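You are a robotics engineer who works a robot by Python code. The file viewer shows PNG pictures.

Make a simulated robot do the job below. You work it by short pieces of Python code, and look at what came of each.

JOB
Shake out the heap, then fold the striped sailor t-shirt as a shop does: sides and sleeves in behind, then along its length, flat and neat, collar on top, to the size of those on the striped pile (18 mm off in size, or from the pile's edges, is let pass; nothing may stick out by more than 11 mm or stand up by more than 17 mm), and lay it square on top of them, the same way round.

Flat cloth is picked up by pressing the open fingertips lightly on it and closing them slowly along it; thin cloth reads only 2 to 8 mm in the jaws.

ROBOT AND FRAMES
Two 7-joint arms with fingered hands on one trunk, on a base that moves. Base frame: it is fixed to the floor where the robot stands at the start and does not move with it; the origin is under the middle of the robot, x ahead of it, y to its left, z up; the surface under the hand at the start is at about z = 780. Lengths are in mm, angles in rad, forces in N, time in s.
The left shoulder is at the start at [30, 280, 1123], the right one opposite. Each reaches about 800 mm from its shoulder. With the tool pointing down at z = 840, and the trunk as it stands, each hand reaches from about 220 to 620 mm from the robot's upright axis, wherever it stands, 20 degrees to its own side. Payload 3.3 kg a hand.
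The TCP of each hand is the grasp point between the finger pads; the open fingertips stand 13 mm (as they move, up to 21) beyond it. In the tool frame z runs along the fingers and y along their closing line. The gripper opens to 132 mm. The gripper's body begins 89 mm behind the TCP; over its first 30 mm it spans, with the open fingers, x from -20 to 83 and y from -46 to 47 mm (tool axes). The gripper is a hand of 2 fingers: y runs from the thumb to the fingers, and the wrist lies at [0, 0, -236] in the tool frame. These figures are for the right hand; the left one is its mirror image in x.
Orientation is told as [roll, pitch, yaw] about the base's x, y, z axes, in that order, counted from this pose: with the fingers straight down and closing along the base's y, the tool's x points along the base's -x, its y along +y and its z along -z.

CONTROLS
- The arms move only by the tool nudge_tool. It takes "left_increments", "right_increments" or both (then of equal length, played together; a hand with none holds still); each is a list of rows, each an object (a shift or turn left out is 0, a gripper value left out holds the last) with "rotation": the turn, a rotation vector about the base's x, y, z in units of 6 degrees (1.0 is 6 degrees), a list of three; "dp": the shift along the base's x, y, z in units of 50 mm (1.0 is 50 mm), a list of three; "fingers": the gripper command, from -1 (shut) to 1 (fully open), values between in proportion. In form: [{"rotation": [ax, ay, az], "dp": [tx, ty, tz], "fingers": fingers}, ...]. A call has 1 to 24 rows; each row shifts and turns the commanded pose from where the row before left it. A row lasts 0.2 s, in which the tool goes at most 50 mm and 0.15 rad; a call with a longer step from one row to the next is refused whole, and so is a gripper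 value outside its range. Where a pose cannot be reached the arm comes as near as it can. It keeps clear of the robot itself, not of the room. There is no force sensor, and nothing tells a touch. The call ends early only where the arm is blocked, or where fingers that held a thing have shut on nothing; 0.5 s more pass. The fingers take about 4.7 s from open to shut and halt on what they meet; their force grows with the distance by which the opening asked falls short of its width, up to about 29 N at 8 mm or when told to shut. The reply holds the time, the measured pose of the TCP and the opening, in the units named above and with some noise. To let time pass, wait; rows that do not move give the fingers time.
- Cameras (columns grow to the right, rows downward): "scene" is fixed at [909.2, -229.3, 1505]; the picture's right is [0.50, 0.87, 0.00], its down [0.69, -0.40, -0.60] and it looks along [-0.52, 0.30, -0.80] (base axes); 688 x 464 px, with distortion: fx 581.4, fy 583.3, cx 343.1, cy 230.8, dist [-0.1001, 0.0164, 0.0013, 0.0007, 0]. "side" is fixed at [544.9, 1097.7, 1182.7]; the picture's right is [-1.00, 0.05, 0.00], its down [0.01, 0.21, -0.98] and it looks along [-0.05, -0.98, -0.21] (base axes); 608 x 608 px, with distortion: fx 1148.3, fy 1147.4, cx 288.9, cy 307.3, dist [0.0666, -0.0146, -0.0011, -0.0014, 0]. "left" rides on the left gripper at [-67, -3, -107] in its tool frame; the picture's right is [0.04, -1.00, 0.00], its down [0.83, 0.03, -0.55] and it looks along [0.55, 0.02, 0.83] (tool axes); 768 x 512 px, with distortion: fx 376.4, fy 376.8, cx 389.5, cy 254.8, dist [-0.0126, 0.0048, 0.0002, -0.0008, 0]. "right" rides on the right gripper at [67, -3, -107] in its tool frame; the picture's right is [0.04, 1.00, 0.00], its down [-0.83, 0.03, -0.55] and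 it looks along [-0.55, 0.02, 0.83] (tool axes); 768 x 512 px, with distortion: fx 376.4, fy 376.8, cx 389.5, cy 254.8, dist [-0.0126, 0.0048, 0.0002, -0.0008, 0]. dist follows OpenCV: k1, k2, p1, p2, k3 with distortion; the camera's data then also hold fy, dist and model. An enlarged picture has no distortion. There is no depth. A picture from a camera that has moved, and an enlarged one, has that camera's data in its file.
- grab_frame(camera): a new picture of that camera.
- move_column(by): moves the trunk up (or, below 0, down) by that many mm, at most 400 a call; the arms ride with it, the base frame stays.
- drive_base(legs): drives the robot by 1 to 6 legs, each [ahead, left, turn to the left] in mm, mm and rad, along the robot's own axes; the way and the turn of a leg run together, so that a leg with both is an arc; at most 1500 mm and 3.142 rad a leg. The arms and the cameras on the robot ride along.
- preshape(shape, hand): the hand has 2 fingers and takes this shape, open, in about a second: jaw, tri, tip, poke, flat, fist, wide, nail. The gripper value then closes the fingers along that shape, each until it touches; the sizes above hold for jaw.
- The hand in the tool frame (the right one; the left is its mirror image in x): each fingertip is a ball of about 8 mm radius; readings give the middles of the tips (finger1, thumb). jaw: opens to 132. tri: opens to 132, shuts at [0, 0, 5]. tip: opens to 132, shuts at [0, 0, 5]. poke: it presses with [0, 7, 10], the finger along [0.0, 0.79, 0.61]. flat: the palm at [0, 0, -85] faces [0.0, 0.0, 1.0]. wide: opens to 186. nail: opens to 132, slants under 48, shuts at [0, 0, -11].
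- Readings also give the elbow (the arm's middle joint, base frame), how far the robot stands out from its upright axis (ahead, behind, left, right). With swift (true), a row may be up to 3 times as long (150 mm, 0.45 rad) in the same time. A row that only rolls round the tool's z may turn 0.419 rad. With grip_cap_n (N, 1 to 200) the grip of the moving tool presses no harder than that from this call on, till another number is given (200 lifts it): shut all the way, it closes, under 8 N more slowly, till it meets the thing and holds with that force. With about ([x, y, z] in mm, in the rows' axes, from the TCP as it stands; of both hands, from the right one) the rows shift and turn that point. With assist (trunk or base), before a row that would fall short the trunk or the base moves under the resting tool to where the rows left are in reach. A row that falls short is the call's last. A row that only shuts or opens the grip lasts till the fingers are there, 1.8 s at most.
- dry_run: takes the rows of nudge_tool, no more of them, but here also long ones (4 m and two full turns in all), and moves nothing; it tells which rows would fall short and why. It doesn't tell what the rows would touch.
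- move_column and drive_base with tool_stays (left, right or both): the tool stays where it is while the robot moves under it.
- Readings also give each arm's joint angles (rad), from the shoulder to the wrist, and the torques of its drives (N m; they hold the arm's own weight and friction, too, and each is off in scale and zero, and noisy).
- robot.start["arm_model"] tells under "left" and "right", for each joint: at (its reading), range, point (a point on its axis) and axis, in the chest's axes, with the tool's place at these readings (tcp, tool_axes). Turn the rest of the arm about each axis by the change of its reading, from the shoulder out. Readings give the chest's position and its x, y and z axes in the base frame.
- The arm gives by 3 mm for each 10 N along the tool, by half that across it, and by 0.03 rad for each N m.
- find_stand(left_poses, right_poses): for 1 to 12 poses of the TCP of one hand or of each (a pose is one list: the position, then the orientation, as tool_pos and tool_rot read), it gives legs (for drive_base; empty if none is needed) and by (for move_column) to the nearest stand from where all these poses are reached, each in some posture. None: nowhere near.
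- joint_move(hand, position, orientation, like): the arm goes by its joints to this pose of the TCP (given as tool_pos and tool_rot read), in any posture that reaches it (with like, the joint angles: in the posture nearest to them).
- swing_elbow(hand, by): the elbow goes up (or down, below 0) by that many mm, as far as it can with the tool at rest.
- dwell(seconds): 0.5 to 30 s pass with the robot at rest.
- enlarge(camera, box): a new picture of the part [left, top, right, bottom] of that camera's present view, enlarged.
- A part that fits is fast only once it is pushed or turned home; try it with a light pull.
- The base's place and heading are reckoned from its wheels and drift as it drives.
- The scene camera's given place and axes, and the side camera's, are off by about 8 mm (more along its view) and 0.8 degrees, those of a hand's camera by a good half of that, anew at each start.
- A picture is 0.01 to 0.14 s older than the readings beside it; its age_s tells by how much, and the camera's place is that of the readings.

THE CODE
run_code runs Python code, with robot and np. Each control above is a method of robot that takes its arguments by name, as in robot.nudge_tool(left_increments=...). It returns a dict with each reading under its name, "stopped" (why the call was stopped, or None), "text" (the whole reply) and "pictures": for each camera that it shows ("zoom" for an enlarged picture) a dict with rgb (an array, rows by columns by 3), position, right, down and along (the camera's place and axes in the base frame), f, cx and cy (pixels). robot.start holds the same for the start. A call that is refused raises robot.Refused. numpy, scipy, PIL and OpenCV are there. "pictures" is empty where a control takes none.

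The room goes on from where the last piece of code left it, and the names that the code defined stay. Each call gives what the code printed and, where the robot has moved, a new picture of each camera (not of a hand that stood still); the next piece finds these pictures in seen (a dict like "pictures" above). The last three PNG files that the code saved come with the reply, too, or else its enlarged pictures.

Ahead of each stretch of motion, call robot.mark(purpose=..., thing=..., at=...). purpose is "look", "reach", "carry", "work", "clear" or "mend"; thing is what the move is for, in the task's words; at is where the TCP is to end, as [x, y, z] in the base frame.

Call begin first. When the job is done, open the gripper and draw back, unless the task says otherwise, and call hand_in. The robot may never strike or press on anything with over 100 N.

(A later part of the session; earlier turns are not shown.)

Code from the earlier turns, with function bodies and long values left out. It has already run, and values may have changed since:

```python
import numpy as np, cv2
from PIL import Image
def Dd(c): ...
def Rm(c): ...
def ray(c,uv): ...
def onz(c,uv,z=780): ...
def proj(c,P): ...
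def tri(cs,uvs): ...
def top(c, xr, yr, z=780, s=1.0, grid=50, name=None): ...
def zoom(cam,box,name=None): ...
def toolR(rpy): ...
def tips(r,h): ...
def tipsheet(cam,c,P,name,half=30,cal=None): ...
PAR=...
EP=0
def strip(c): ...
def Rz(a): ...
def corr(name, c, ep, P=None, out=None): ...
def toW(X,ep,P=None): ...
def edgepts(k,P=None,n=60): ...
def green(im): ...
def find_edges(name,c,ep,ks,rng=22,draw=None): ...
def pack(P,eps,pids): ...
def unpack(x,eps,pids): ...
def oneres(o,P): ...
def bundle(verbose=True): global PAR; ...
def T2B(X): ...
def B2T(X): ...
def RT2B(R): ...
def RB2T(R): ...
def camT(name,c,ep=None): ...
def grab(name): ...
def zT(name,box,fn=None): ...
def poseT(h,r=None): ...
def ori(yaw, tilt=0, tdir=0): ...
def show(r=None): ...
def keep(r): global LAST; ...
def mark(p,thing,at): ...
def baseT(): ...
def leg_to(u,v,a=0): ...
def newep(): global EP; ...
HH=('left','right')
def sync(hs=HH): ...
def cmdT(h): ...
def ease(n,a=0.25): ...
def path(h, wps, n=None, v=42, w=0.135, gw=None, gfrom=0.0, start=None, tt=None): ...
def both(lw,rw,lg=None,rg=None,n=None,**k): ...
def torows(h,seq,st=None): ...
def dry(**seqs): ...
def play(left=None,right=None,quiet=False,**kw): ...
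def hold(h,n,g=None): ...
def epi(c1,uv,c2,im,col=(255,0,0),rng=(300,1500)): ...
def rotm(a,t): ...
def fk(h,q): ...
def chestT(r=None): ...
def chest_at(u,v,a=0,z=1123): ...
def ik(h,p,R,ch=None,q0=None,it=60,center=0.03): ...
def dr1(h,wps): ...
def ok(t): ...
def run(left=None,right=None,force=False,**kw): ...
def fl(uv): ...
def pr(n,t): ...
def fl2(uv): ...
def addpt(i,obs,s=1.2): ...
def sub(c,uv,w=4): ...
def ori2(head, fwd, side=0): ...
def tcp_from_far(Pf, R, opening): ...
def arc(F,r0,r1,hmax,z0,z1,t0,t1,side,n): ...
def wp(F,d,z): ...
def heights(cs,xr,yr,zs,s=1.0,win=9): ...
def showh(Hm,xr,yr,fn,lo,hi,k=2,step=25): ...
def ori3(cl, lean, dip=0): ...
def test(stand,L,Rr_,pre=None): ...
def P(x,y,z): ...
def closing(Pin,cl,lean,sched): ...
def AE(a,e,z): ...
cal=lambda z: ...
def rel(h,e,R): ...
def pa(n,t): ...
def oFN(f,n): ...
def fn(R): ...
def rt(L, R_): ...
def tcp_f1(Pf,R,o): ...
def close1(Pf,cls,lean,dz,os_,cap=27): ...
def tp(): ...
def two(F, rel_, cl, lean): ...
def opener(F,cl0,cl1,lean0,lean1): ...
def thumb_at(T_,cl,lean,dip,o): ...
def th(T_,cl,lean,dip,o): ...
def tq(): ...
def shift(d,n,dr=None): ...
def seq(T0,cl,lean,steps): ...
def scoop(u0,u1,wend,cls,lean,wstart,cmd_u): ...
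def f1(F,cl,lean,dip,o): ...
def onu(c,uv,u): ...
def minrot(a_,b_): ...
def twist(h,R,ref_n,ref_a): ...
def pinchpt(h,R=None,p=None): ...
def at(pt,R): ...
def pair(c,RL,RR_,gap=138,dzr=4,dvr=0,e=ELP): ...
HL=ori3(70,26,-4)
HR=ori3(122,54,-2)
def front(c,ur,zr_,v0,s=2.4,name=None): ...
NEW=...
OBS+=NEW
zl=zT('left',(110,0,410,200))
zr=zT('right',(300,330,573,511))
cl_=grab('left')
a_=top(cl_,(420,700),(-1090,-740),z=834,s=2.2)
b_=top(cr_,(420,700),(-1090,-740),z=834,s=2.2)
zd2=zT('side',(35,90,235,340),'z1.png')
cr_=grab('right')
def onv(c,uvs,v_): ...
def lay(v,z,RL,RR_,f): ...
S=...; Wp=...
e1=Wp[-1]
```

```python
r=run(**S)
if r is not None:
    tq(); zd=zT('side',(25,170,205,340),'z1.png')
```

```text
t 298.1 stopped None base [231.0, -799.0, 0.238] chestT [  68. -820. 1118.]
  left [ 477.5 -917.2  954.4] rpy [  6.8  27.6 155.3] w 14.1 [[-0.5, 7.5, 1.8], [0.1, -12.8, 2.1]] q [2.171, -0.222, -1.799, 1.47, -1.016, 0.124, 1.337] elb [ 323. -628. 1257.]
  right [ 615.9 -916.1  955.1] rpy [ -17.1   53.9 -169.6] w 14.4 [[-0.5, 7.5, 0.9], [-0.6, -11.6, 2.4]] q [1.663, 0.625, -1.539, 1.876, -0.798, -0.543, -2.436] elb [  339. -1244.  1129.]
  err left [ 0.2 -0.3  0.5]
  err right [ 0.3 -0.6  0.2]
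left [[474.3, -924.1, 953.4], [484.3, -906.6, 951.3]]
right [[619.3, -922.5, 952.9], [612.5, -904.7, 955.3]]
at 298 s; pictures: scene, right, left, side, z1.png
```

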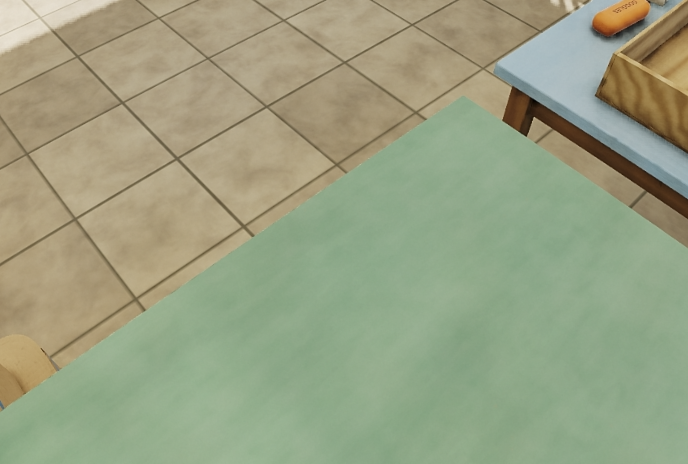

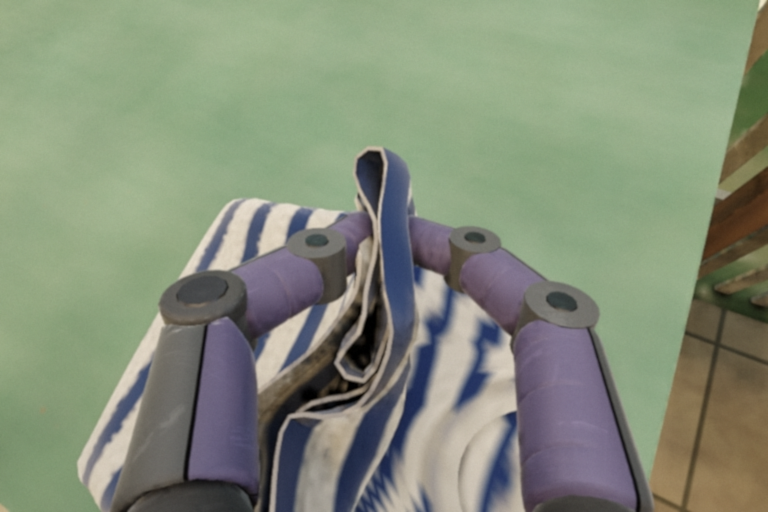

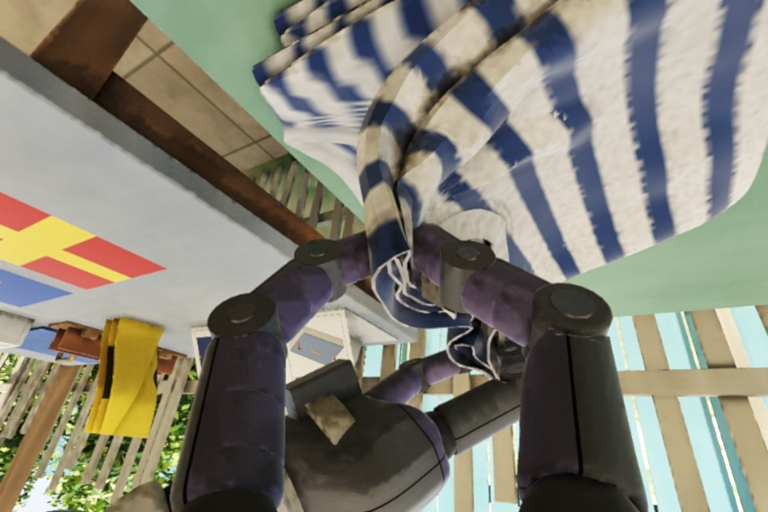

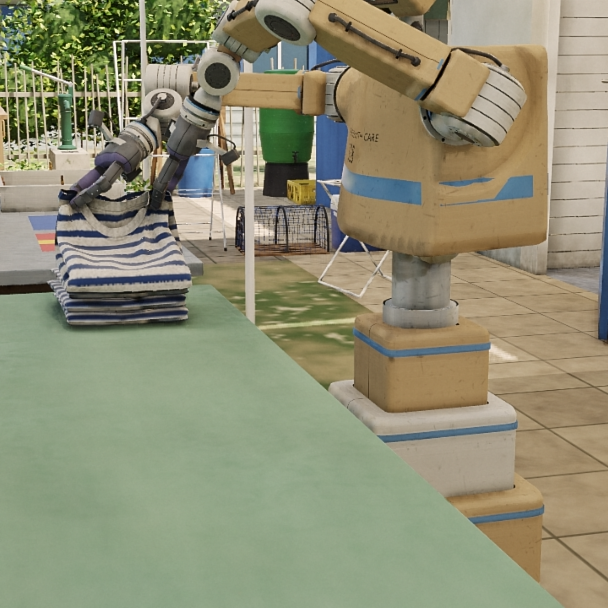

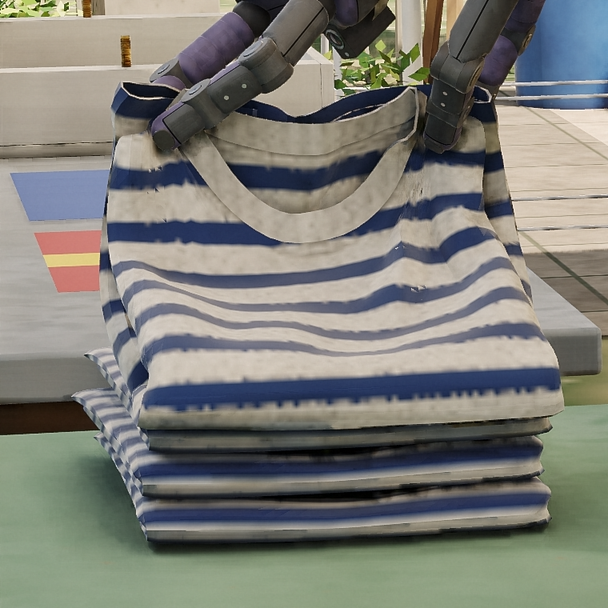

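```python
cr_=grab('right'); cl_=grab('left')
pa('far fold corner',tri([zd,cr_],[(143,400),(230,201)])); pa('near fold corner',tri([zd,cr_],[(562,385),(78,468)]))
for uv in[(228,203),(180,277),(150,335),(110,405),(78,468)]: print(uv,onz(cr_,[uv],848)[0].round(1))
top(cr_,(420,700),(-1050,-740),z=850,s=2.4,name='t.png')
b=baseT(); e1=(cmdT('left'),cmdT('right'))
for stand in[(100,-1020),(100,-1035),(75,-1020),(75,-1035)]:
  for oL_ in[(66,22,10),(60,22,12),(60,24,4)]:
    F_=lay(-993,868,ori3(*oL_),ori3(108,58,28),1)
    print(stand,oL_,test(stand,[e1[0],F_[0]],[e1[1],F_[1]])[:150])
```

```text
far fold corner        [ 637.9 -762.5  853.4] a -814.9 e 569.0 [4.3 4.3]
near fold corner       [ 452.5 -775.4  849.9] a -811.6 e 383.2 [1.9 1.9]
(228, 203) [ 633.  -757.4  848. ]
(180, 277) [ 571.4 -758.2  848. ]
(150, 335) [ 530.5 -763.8  848. ]
(110, 405) [ 484.9 -767.5  848. ]
(78, 468) [ 449.2 -772.9  848. ]
(100, -1020) (66, 22, 10) every row is in reach
(100, -1020) (60, 22, 12) every row is in reach
(100, -1020) (60, 24, 4) every row is in reach
(100, -1035) (66, 22, 10) every row is in reach
(100, -1035) (60, 22, 12) every row is in reach
(100, -1035) (60, 24, 4) every row is in reach
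(75, -1020) (66, 22, 10) every row is in reach
(75, -1020) (60, 22, 12) every row is in reach
(75, -1020) (60, 24, 4) every row is in reach
(75, -1035) (66, 22, 10) every row is in reach
(75, -1035) (60, 22, 12) every row is in reach
(75, -1035) (60, 24, 4) every row is in reach
at 298 s; pictures: scene, side, t.png
```

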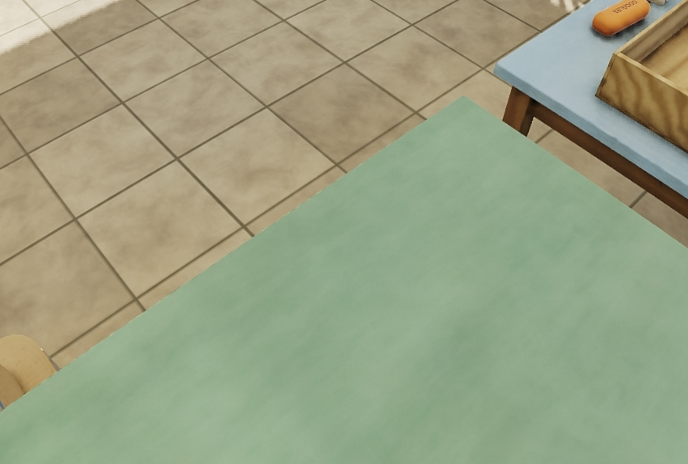

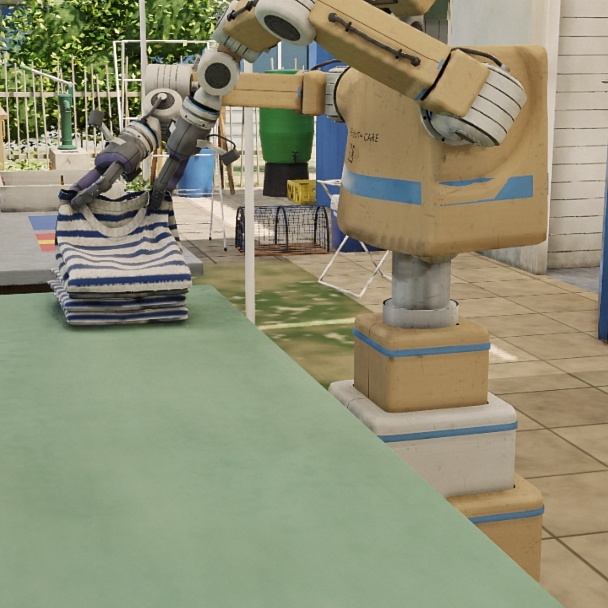

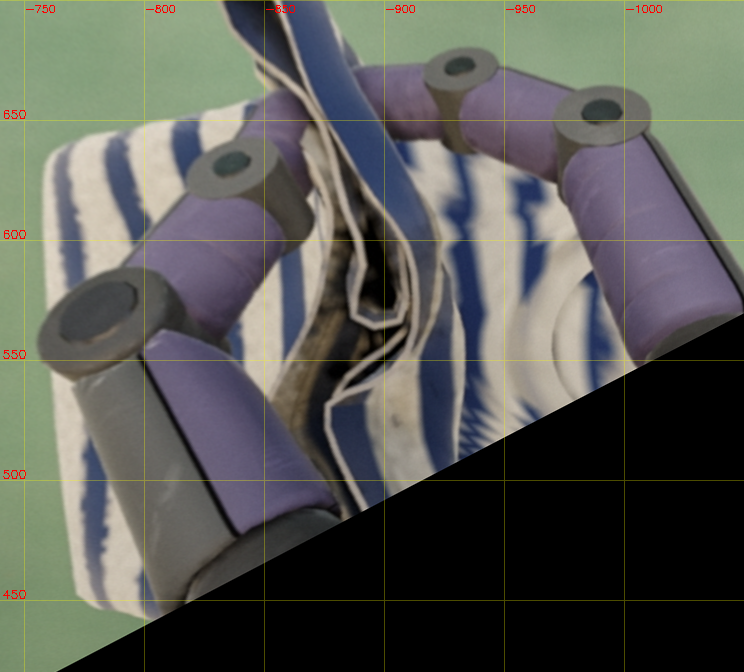

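```python
r=keep(robot.drive_base(legs=[leg_to(92,-1018)],tool_stays='both')); newep(); sync(); show(); print(r['stopped'],baseT())
ims=[];NEW=[]
for n in HH:
    c=grab(n); d=c['rgb'].copy()
    o=find_edges(n,c['raw'],EP,['near','far','right'],rng=14,draw=d); NEW+=o; ims.append(d); print(n,[(x['k'],len(x['uv'])) for x in o])
Image.fromarray(np.hstack(ims)).save('e.png')
for o in NEW:
    c=camT(o['cam'],o['c']); X=onz(c,o['uv'],779); print(o['cam'],o['k'],X[::max(1,len(X)//6),:2].round(0).tolist())
zd=zT('side',(25,170,205,340),'z1.png')
```

```text
t 302.9 stopped None base [316.4, -978.4, 0.222] chestT [  107. -1018.  1118.]
  left [ 475.7 -921.8  954.3] rpy [  6.8  27.7 154.7] w 14.1 [[-0.5, 7.5, 1.8], [0.1, -12.8, 2.1]] q [2.231, 0.464, -1.801, 2.255, -1.047, -0.005, 1.379] elb [ 352. -634. 1269.]
  right [ 614.  -921.5  955.4] rpy [ -16.9   53.9 -170.1] w 14.4 [[-0.5, 7.5, 0.9], [-0.3, -9.9, 2.0]] q [1.691, -0.042, -1.531, 1.536, -1.009, -0.742, -2.115] elb [  411. -1259.  1139.]
None [ 9.32090676e+01 -1.01815592e+03 -7.32502593e-03]
left [('right', 18)]
right [('right', 32)]
left right [[403.0, -1085.0], [436.0, -1084.0], [470.0, -1085.0], [503.0, -1085.0], [570.0, -1086.0], [608.0, -1097.0]]
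right right [[613.0, -1083.0], [669.0, -1083.0], [725.0, -1090.0], [780.0, -1084.0], [835.0, -1084.0], [957.0, -1084.0], [1013.0, -1084.0]]
at 304 s; pictures: scene, right, left, side, e.png, z1.png
```

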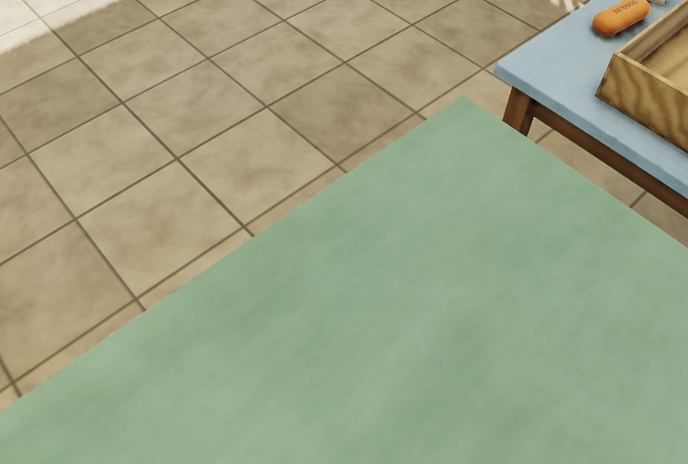

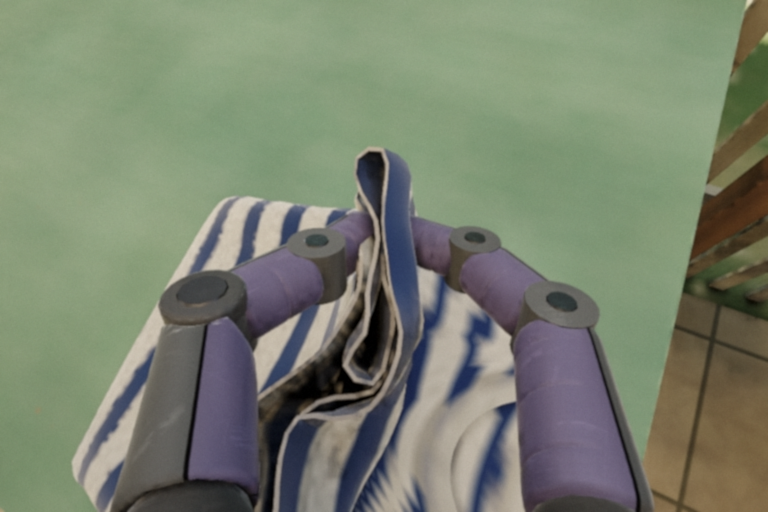

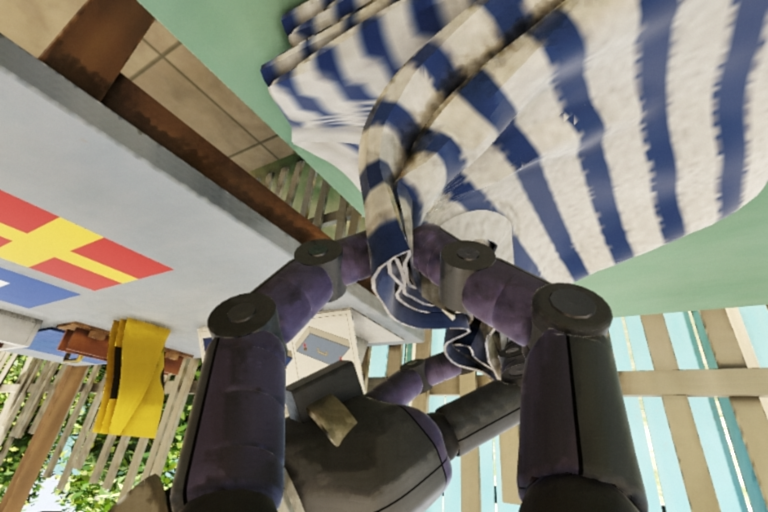

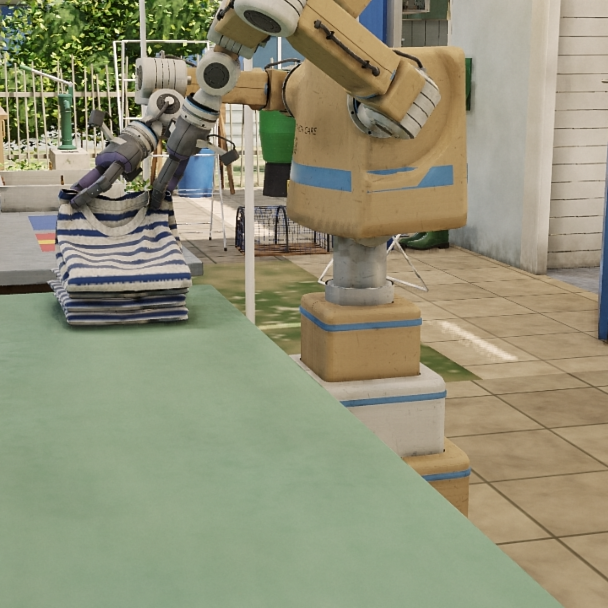

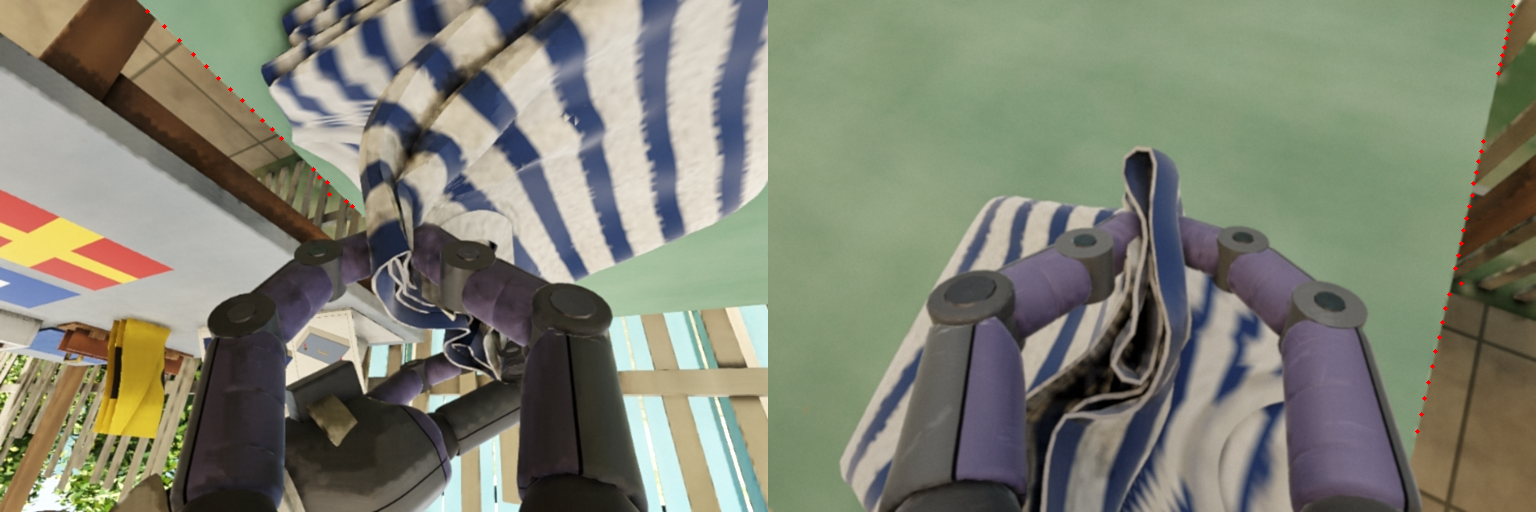

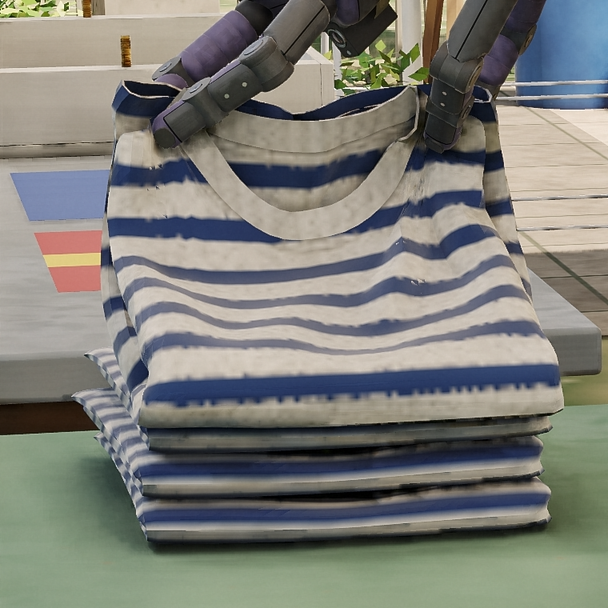

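```python
def lay2(v,z,RL,RR_,dzr,dvr,uc): return pair((uc,v,z),RL,RR_,dzr=dzr,dvr=dvr)
Wp=[lay2(-952,936,ori3(63,26,0),ori3(112,56,15),1,-5,549),lay2(-974,905,ori3(64,24,5),ori3(110,57,21),0,-7,551),lay2(-985,879,ori3(65,23,9),ori3(109,58,26),0,-7,551),lay2(-988,866,ori3(66,22,11),ori3(108,58,28),0,-7,551)]
S=both([w[0] for w in Wp],[w[1] for w in Wp],v=12)
print(len(S['left']))
r=run(**S)
if r is not None:
    tq(); zd=zT('side',(25,190,205,340),'z1.png'); cr_=grab('right'); cl_=grab('left')
    top(cr_,(420,700),(-1070,-740),z=850,s=2.4,name='t.png')
```

```text
12
t 306.6 stopped None base [316.4, -978.3, 0.222] chestT [  107. -1019.  1118.]
  left [ 480.5 -989.4  867.5] rpy [-12.1  21.6 151.5] w 13.7 [[-0.2, 5.6, 1.3], [0.6, -11.5, 3.4]] q [2.119, -0.185, -1.937, 1.876, -1.203, -0.045, 1.583] elb [ 376. -819. 1243.]
  right [ 618.9 -992.8  866.2] rpy [-45.2  48.7 161.3] w 14.4 [[-0.5, 7.5, 0.9], [0.2, -10.3, 2.0]] q [1.435, 0.316, -1.775, 1.773, -0.248, -0.848, -2.379] elb [  401. -1364.  1059.]
  err left [-0.3 -1.4 -0.1]
  err right [ 0.1 -1.7 -0.2]
left [[478.6, -994.4, 865.2], [487.0, -979.4, 866.9]]
right [[621.4, -998.5, 861.9], [617.6, -983.2, 870.2]]
at 307 s; pictures: scene, right, left, side, z1.png, t.png
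```

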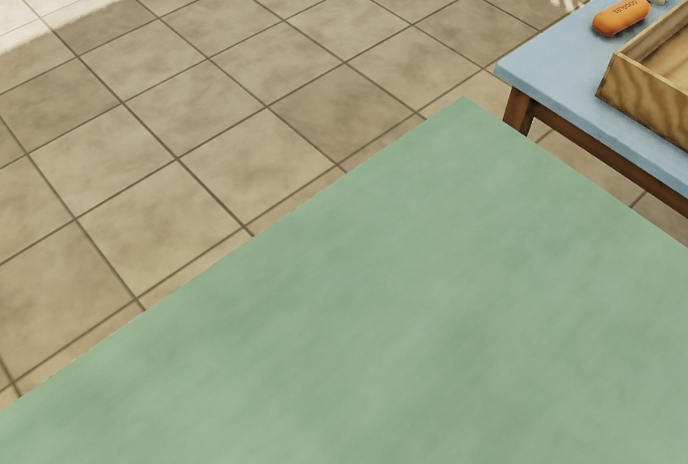

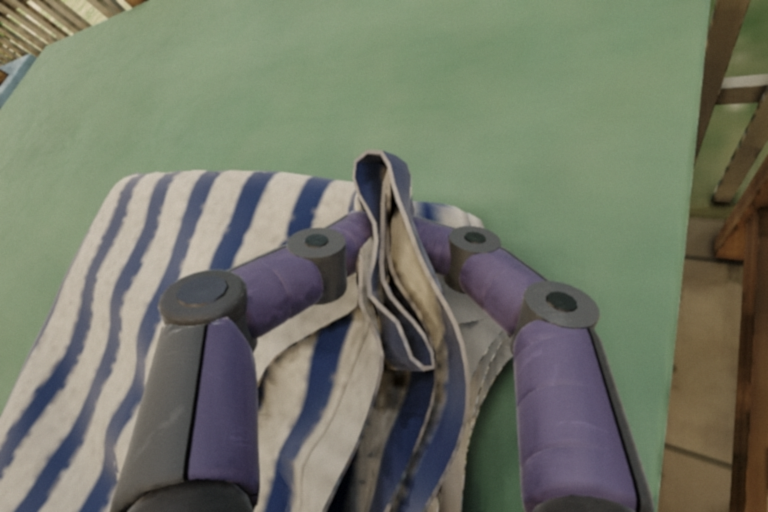

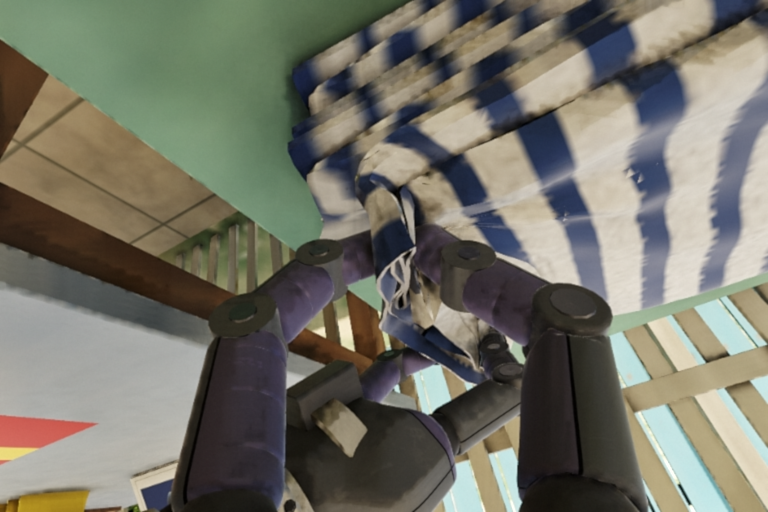

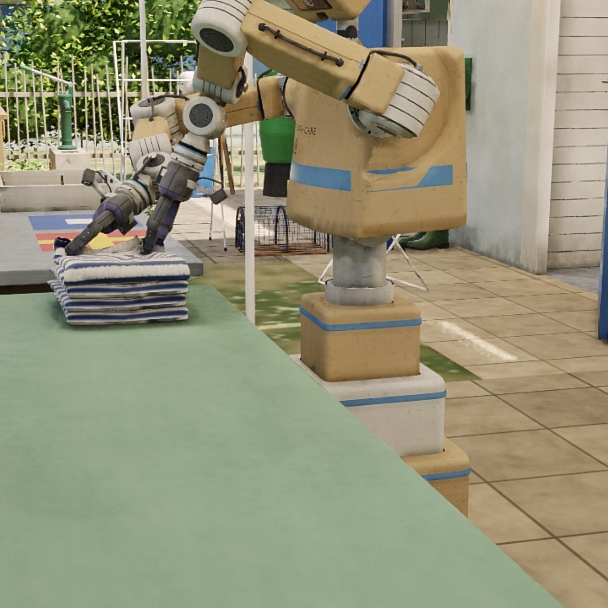

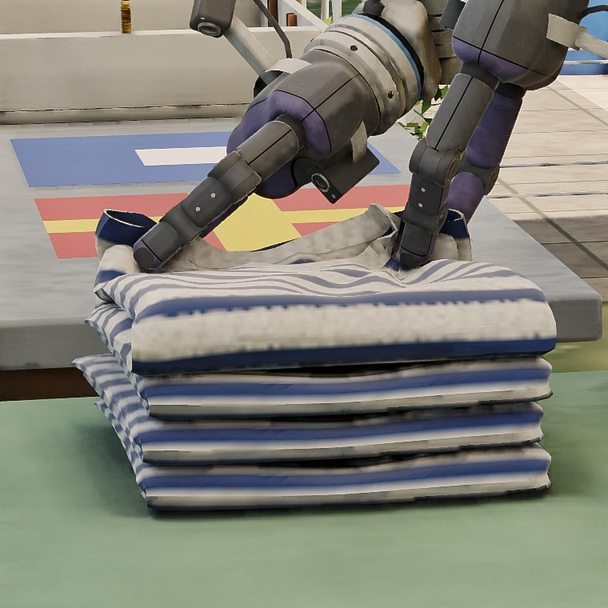

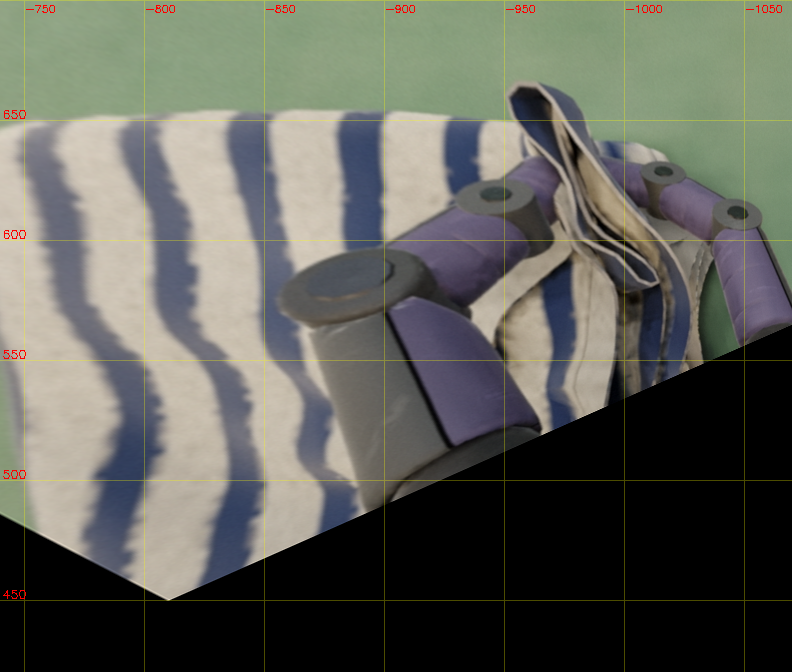

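```python
zr=zT('right',(0,140,300,340),'z1.png'); zl=zT('left',(460,0,767,205),'z2.png')
for zz in(855,860,866):
    print(zz,onz(cr_,[(123,178),(100,225),(50,325),(0,412)],zz).round(1)[:,:2].tolist())
pa('far fold top corner',tri([zd,cr_],[(133,320),(123,178)]))
for v_ in(-775,-790):
    print(v_,onv(zd,[(133,320),(133,360),(340,300),(340,358),(555,310),(555,340),(300,372),(147,400),(550,375)],v_).round(1).tolist())
```

```text
855 [[642.8, -753.0], [605.8, -758.4], [537.2, -766.9], [484.1, -765.8]]
860 [[640.0, -766.7], [604.6, -771.9], [539.0, -780.0], [488.3, -778.9]]
866 [[636.6, -783.1], [603.2, -788.0], [541.3, -795.7], [493.4, -794.7]]
far fold top corner    [ 639.5 -789.1  869. ] a -841.6 e 568.3 [4.2 4.2]
-775 [[644.7, -775.0, 872.6], [645.4, -775.0, 854.8], [553.9, -775.0, 877.2], [554.7, -775.0, 851.0], [457.2, -775.0, 868.0], [457.5, -775.0, 854.3], [572.6, -775.0, 845.6], [640.1, -775.0, 836.6], [460.1, -775.0, 838.3]]
-790 [[643.6, -790.0, 869.9], [644.3, -790.0, 851.9], [552.0, -790.0, 874.5], [552.8, -790.0, 848.1], [454.5, -790.0, 865.3], [454.7, -790.0, 851.4], [570.9, -790.0, 842.6], [638.9, -790.0, 833.5], [457.3, -790.0, 835.3]]
at 307 s; pictures: z1.png, z2.png
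```

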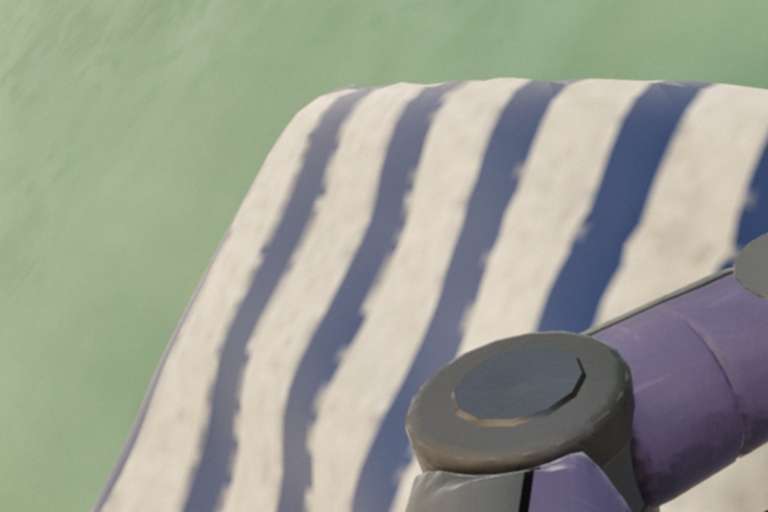

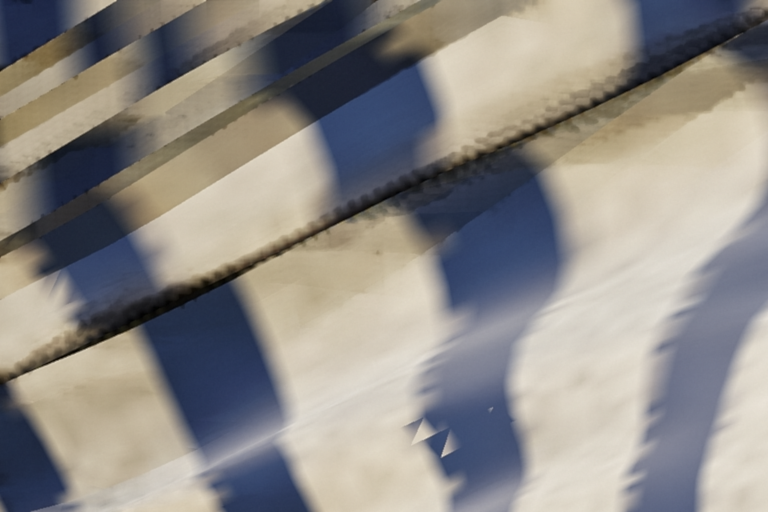

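```python
def thumb_cmd(h): 
    p,R=cmdT(h); return p-R[:,1]*10+R[:,2]*3
def release(h,c0,c1):
    T0=thumb_cmd(h); R=cmdT(h)[1]; p=cmdT(h)[0]
    out=[(p+[0,-1,-3],R,None),(p+[0,-2,-6],R,None)]
    steps=[(13,0.1,-2.5,-6),(18.5,0.25,-3.5,-6),(24,0.42,-4.5,-5),(29.5,0.6,-5.5,-4),(35,0.75,-6.5,-2),(40.5,0.88,-7.5,2),(46,1,-8.5,9),(46,1,-9,22),(46,1,-9,36),(46,1,-9,44)]
    for o,f,dv,dz in steps:
        R=ori3(*(np.array(c0)*(1-f)+np.array(c1)*f)); out.append((tcp_from_far(T0+[0,dv,dz],R,o),R,o))
    return out
SL=release('left',(66,22,11),(70,26,4)); SR=release('right',(108,58,28),(114,48,8))
for S_ in(SL,SR):
    print([ (p+R[:,1]*((g or 2)/2+8)+R[:,2]*5).round(0).tolist() for p,R,g in S_])
mark('clear','striped sailor t-shirt: let go of the shoulders',(SL[-1][0]+SR[-1][0])/2)
r=run(left=SL,right=SR)
if r is not None:
    tq(); zd=zT('side',(25,210,205,340),'z1.png'); zl=zT('left',(200,40,560,300),'z2.png'); zr=zT('right',(150,180,640,511),'z3.png')
```

```text
[[479.0, -997.0, 858.0], [479.0, -998.0, 855.0], [475.0, -1008.0, 856.0], [473.0, -1014.0, 855.0], [471.0, -1020.0, 856.0], [469.0, -1027.0, 857.0], [468.0, -1033.0, 860.0], [466.0, -1039.0, 864.0], [465.0, -1046.0, 871.0], [465.0, -1046.0, 884.0], [465.0, -1046.0, 898.0], [465.0, -1046.0, 906.0]]
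[[625.0, -997.0, 857.0], [625.0, -998.0, 854.0], [627.0, -1008.0, 851.0], [629.0, -1015.0, 850.0], [631.0, -1021.0, 851.0], [634.0, -1027.0, 853.0], [637.0, -1034.0, 856.0], [640.0, -1040.0, 861.0], [643.0, -1046.0, 870.0], [643.0, -1046.0, 883.0], [643.0, -1046.0, 897.0], [643.0, -1046.0, 905.0]]
t 309.3 stopped None base [316.4, -978.3, 0.222] chestT [  107. -1019.  1118.]
  left [  473.6 -1017.9   913.3] rpy [ -4.7  25.8 157.8] w 45.1 [[-0.2, 29.6, 6.0], [-0.2, -31.6, 4.9]] q [2.183, -0.14, -1.805, 1.904, -1.223, -0.019, 1.688] elb [ 368. -807. 1264.]
  right [  628.1 -1021.7   912.8] rpy [ -12.    47.4 -164.9] w 44.4 [[0.8, 31.2, 5.5], [0.1, -31.2, 5.5]] q [1.709, 0.25, -1.646, 1.7, -0.922, -0.569, -2.208] elb [  410. -1344.  1141.]
  err left [ 0.4 -1.3  0.2]
  err right [ 0.5 -1.6  0.1]
left [[465.9, -1046.1, 905.6], [486.4, -988.7, 911.1]]
right [[644.7, -1047.7, 905.4], [619.1, -991.4, 913.6]]
at 309 s; pictures: scene, right, left, side, z1.png, z2.png, z3.png
```

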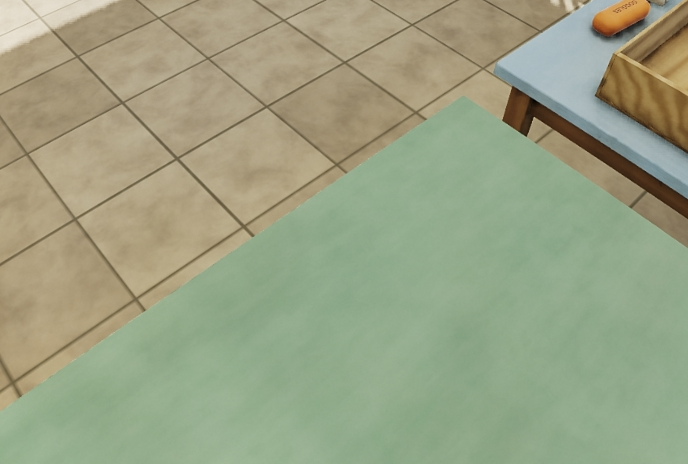

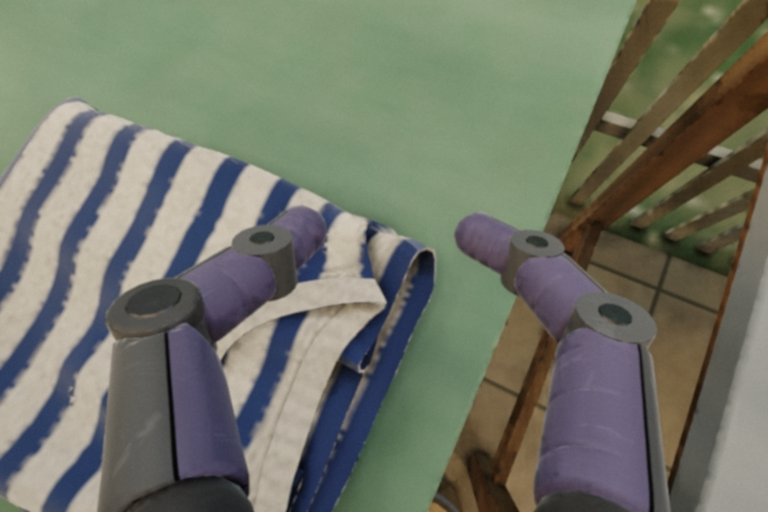

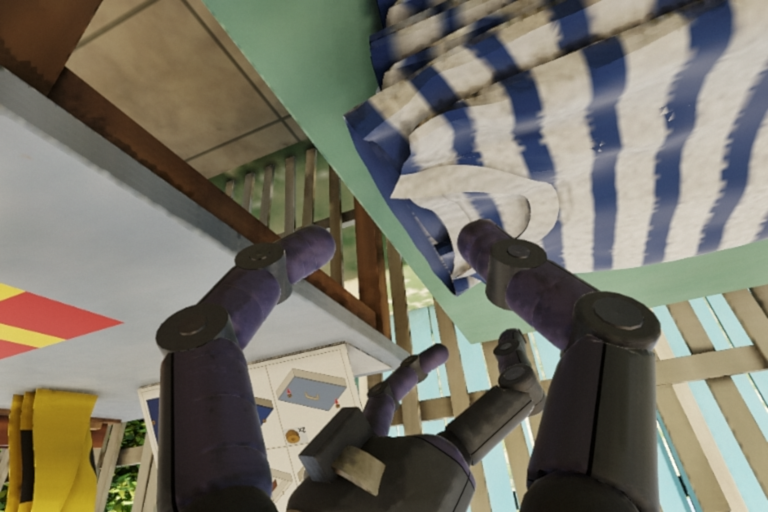

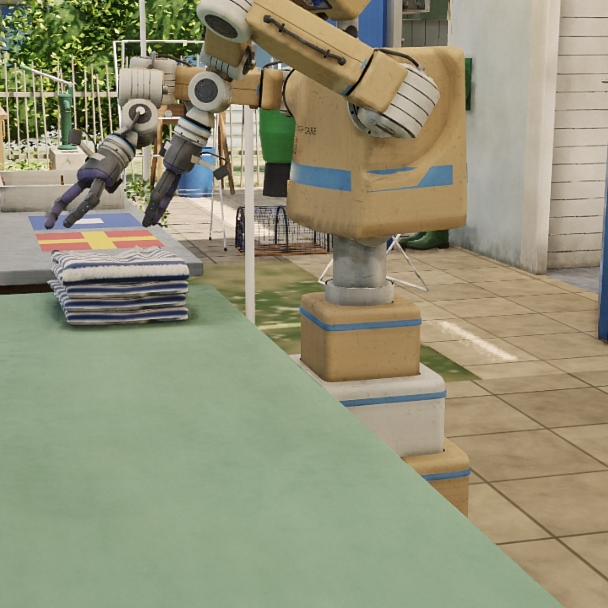

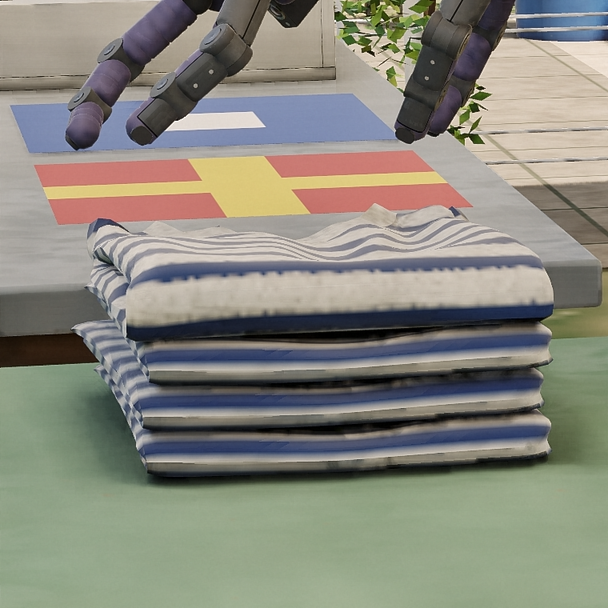

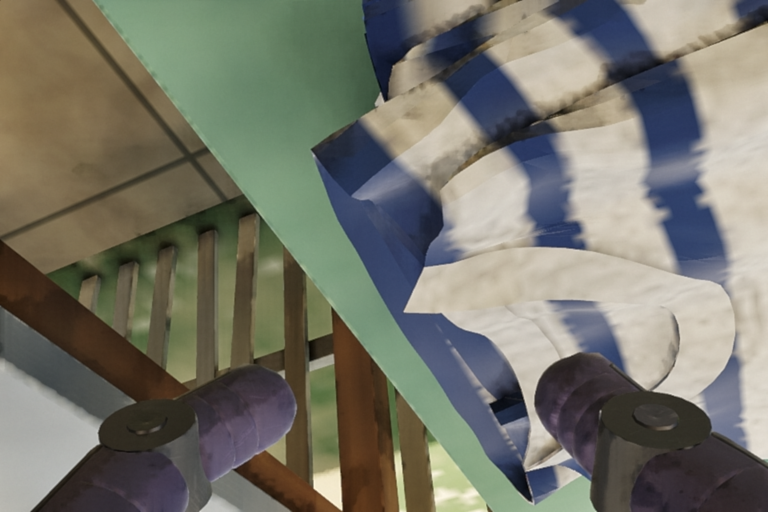

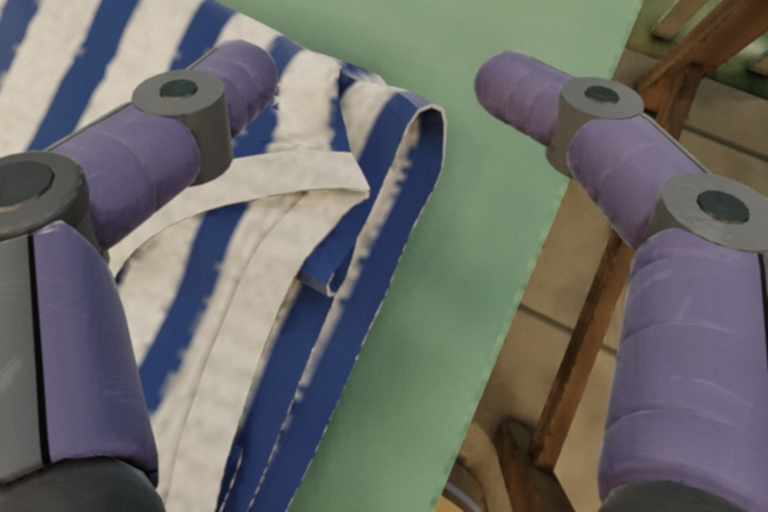

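```python
zl2=zT('left',(400,220,520,300),'z1.png'); cr_=grab('right'); cl_=grab('left')
pa('far collar tip',tri([zl,zr,zd],[(527,470),(370,192),(158,222)]))
pa('far collar tip LR',tri([zl,zr],[(527,470),(370,192)]))
pa('near collar tip',tri([zl,zd],[(404,312),(376,205)]))
pa('far flap end',tri([zl,zr],[(492,405),(331,294)]))
pa('far hem corner',tri([zl,zr],[(533,502),(440,108)]))
for nm,c,uv,zs in[('near hem corner',zl,(313,150),(840,846,852)),('near flap top',zl,(355,197),(850,856)),('near shoulder',zl,(440,192),(858,864)),('near rib seam',zl,(425,266),(860,866)),('hem mid L',zl,(420,350),(838,843)),
    ('far shoulder',zr,(341,62),(852,860)),('far rib seam',zr,(350,153),(856,862)),('hem outer',zr,(440,180),(838,843)),('hem outer',zr,(345,385),(838,843)),('hem outer',zr,(290,510),(838,843)),('back neck',zr,(245,420),(848,855)),('fold far',cr_,(72,100),(862,868))]:
    print(nm,[onz(c,[uv],z_)[0].round(1).tolist() for z_ in zs])
a_=top(cl_,(420,700),(-1080,-760),z=855,s=2.3); b_=top(cr_,(420,700),(-1080,-760),z=855,s=2.3)
Image.fromarray(np.hstack([a_,b_])).save('t.png')
```

```text
far collar tip         [  611.6 -1022.5   860.8] a -1071.6 e 520.2 [1.  1.5 1.3]
far collar tip LR      [  610.  -1022.5   862.5] a -1071.5 e 518.7 [0.4 0.4]
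near collar tip        [  502.5 -1028.2   863.2] a -1067.8 e 411.0 [0.2 0.2]
far flap end           [  577.4 -1024.    851.4] a -1070.2 e 486.0 [0.4 0.4]
far hem corner         [  643.  -1029.2   860.8] a -1081.1 e 550.8 [1.8 1.8]
near hem corner [[465.5, -1033.7, 840.0], [461.2, -1031.6, 846.0], [456.9, -1029.5, 852.0]]
near flap top [[474.2, -1027.7, 850.0], [469.1, -1025.7, 856.0]]
near shoulder [[474.6, -1007.8, 858.0], [469.3, -1006.6, 864.0]]
near rib seam [[492.9, -1018.4, 860.0], [486.5, -1016.7, 866.0]]
hem mid L [[553.0, -1040.3, 838.0], [546.4, -1038.3, 843.0]]
far shoulder [[645.9, -993.1, 852.0], [643.9, -995.6, 860.0]]
far rib seam [[618.8, -1010.6, 856.0], [618.1, -1012.0, 862.0]]
hem outer [[625.1, -1038.6, 838.0], [624.4, -1038.9, 843.0]]
hem outer [[553.3, -1038.0, 838.0], [554.5, -1038.3, 843.0]]
hem outer [[514.4, -1038.4, 838.0], [516.6, -1038.8, 843.0]]
back neck [[533.2, -1015.8, 848.0], [535.7, -1017.1, 855.0]]
fold far [[640.7, -795.1, 862.0], [639.3, -804.1, 868.0]]
at 309 s; pictures: z1.png, t.png
```

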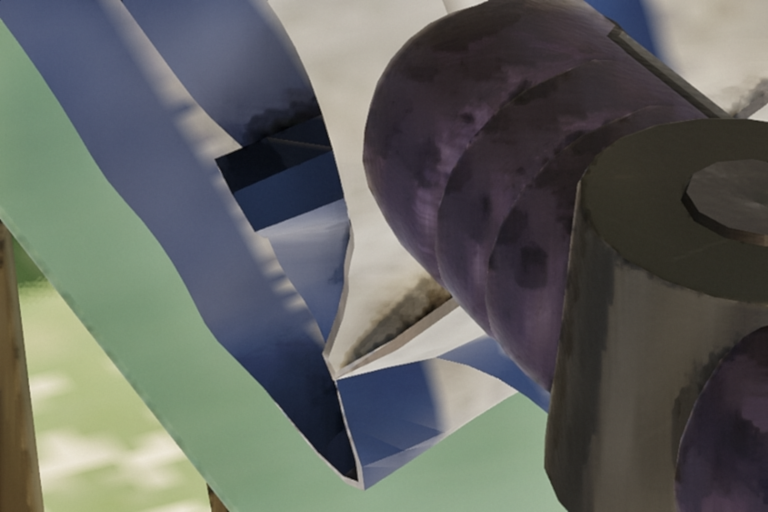

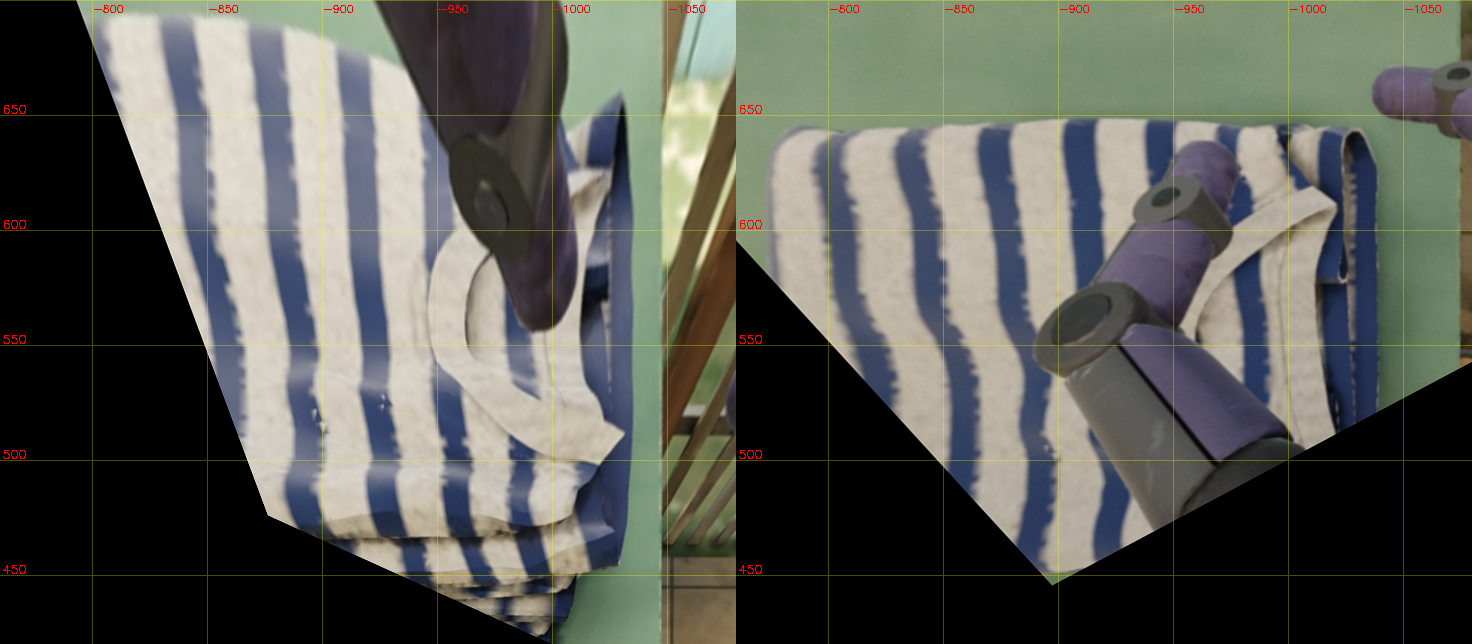

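```python
TL=P(486,-989,860);TR=P(626,-979,859)
cL=(74,24,-7);cR=(114,44,-5)
wl=[th(TL+[0,0,20],*cL,46),th(TL,*cL,46)]; wr=[th(TR+[0,0,20],*cR,46),th(TR,*cR,46)]
A=dict(left=path('left',wl,n=6,tt=[0,.55,1]),right=path('right',wr,n=6,tt=[0,.55,1]))
A['left']+=path('left',[(wl[-1][0]+[-1,-11,0],None)],n=4,start=wl[-1]); A['right']+=path('right',[(wr[-1][0]+[-1,-13,0],None)],n=4,start=wr[-1])
mark('mend','striped sailor t-shirt: stroke the chest half forward over the hem',(wl[-1][0]+wr[-1][0])/2+[-3,-30,0])
r=run(**A)
if r is not None:
    tq(); zd=zT('side',(25,210,205,340),'z1.png'); zl=zT('left',(240,100,600,340),'z2.png'); zr=zT('right',(200,130,600,400),'z3.png')
```

```text
t 312.4 stopped None base [316.4, -978.3, 0.222] chestT [  107. -1019.  1118.]
  left [  474.7 -1030.7   868.5] rpy [  7.3  24.  167.2] w 45.1 [[-0.2, 29.6, 6.0], [-0.2, -31.6, 4.9]] q [2.028, -0.061, -1.862, 1.909, -1.089, -0.159, 1.726] elb [ 392. -785. 1224.]
  right [  634.5 -1022.1   865.3] rpy [   6.8   43.7 -151.1] w 45.1 [[0.8, 31.2, 5.5], [-0.3, -32.2, 5.1]] q [1.7, 0.066, -1.756, 1.527, -1.021, -0.604, -2.244] elb [  414. -1292.  1135.]
  err left [ 0.  -2.2  0.2]
  err right [ 0.2 -0.8  0. ]
left [[468.8, -1060.2, 866.4], [484.9, -1001.5, 860.3]]
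right [[651.4, -1048.9, 864.6], [624.5, -991.8, 858.7]]
at 312 s; pictures: scene, right, left, side, z1.png, z2.png, z3.png
```

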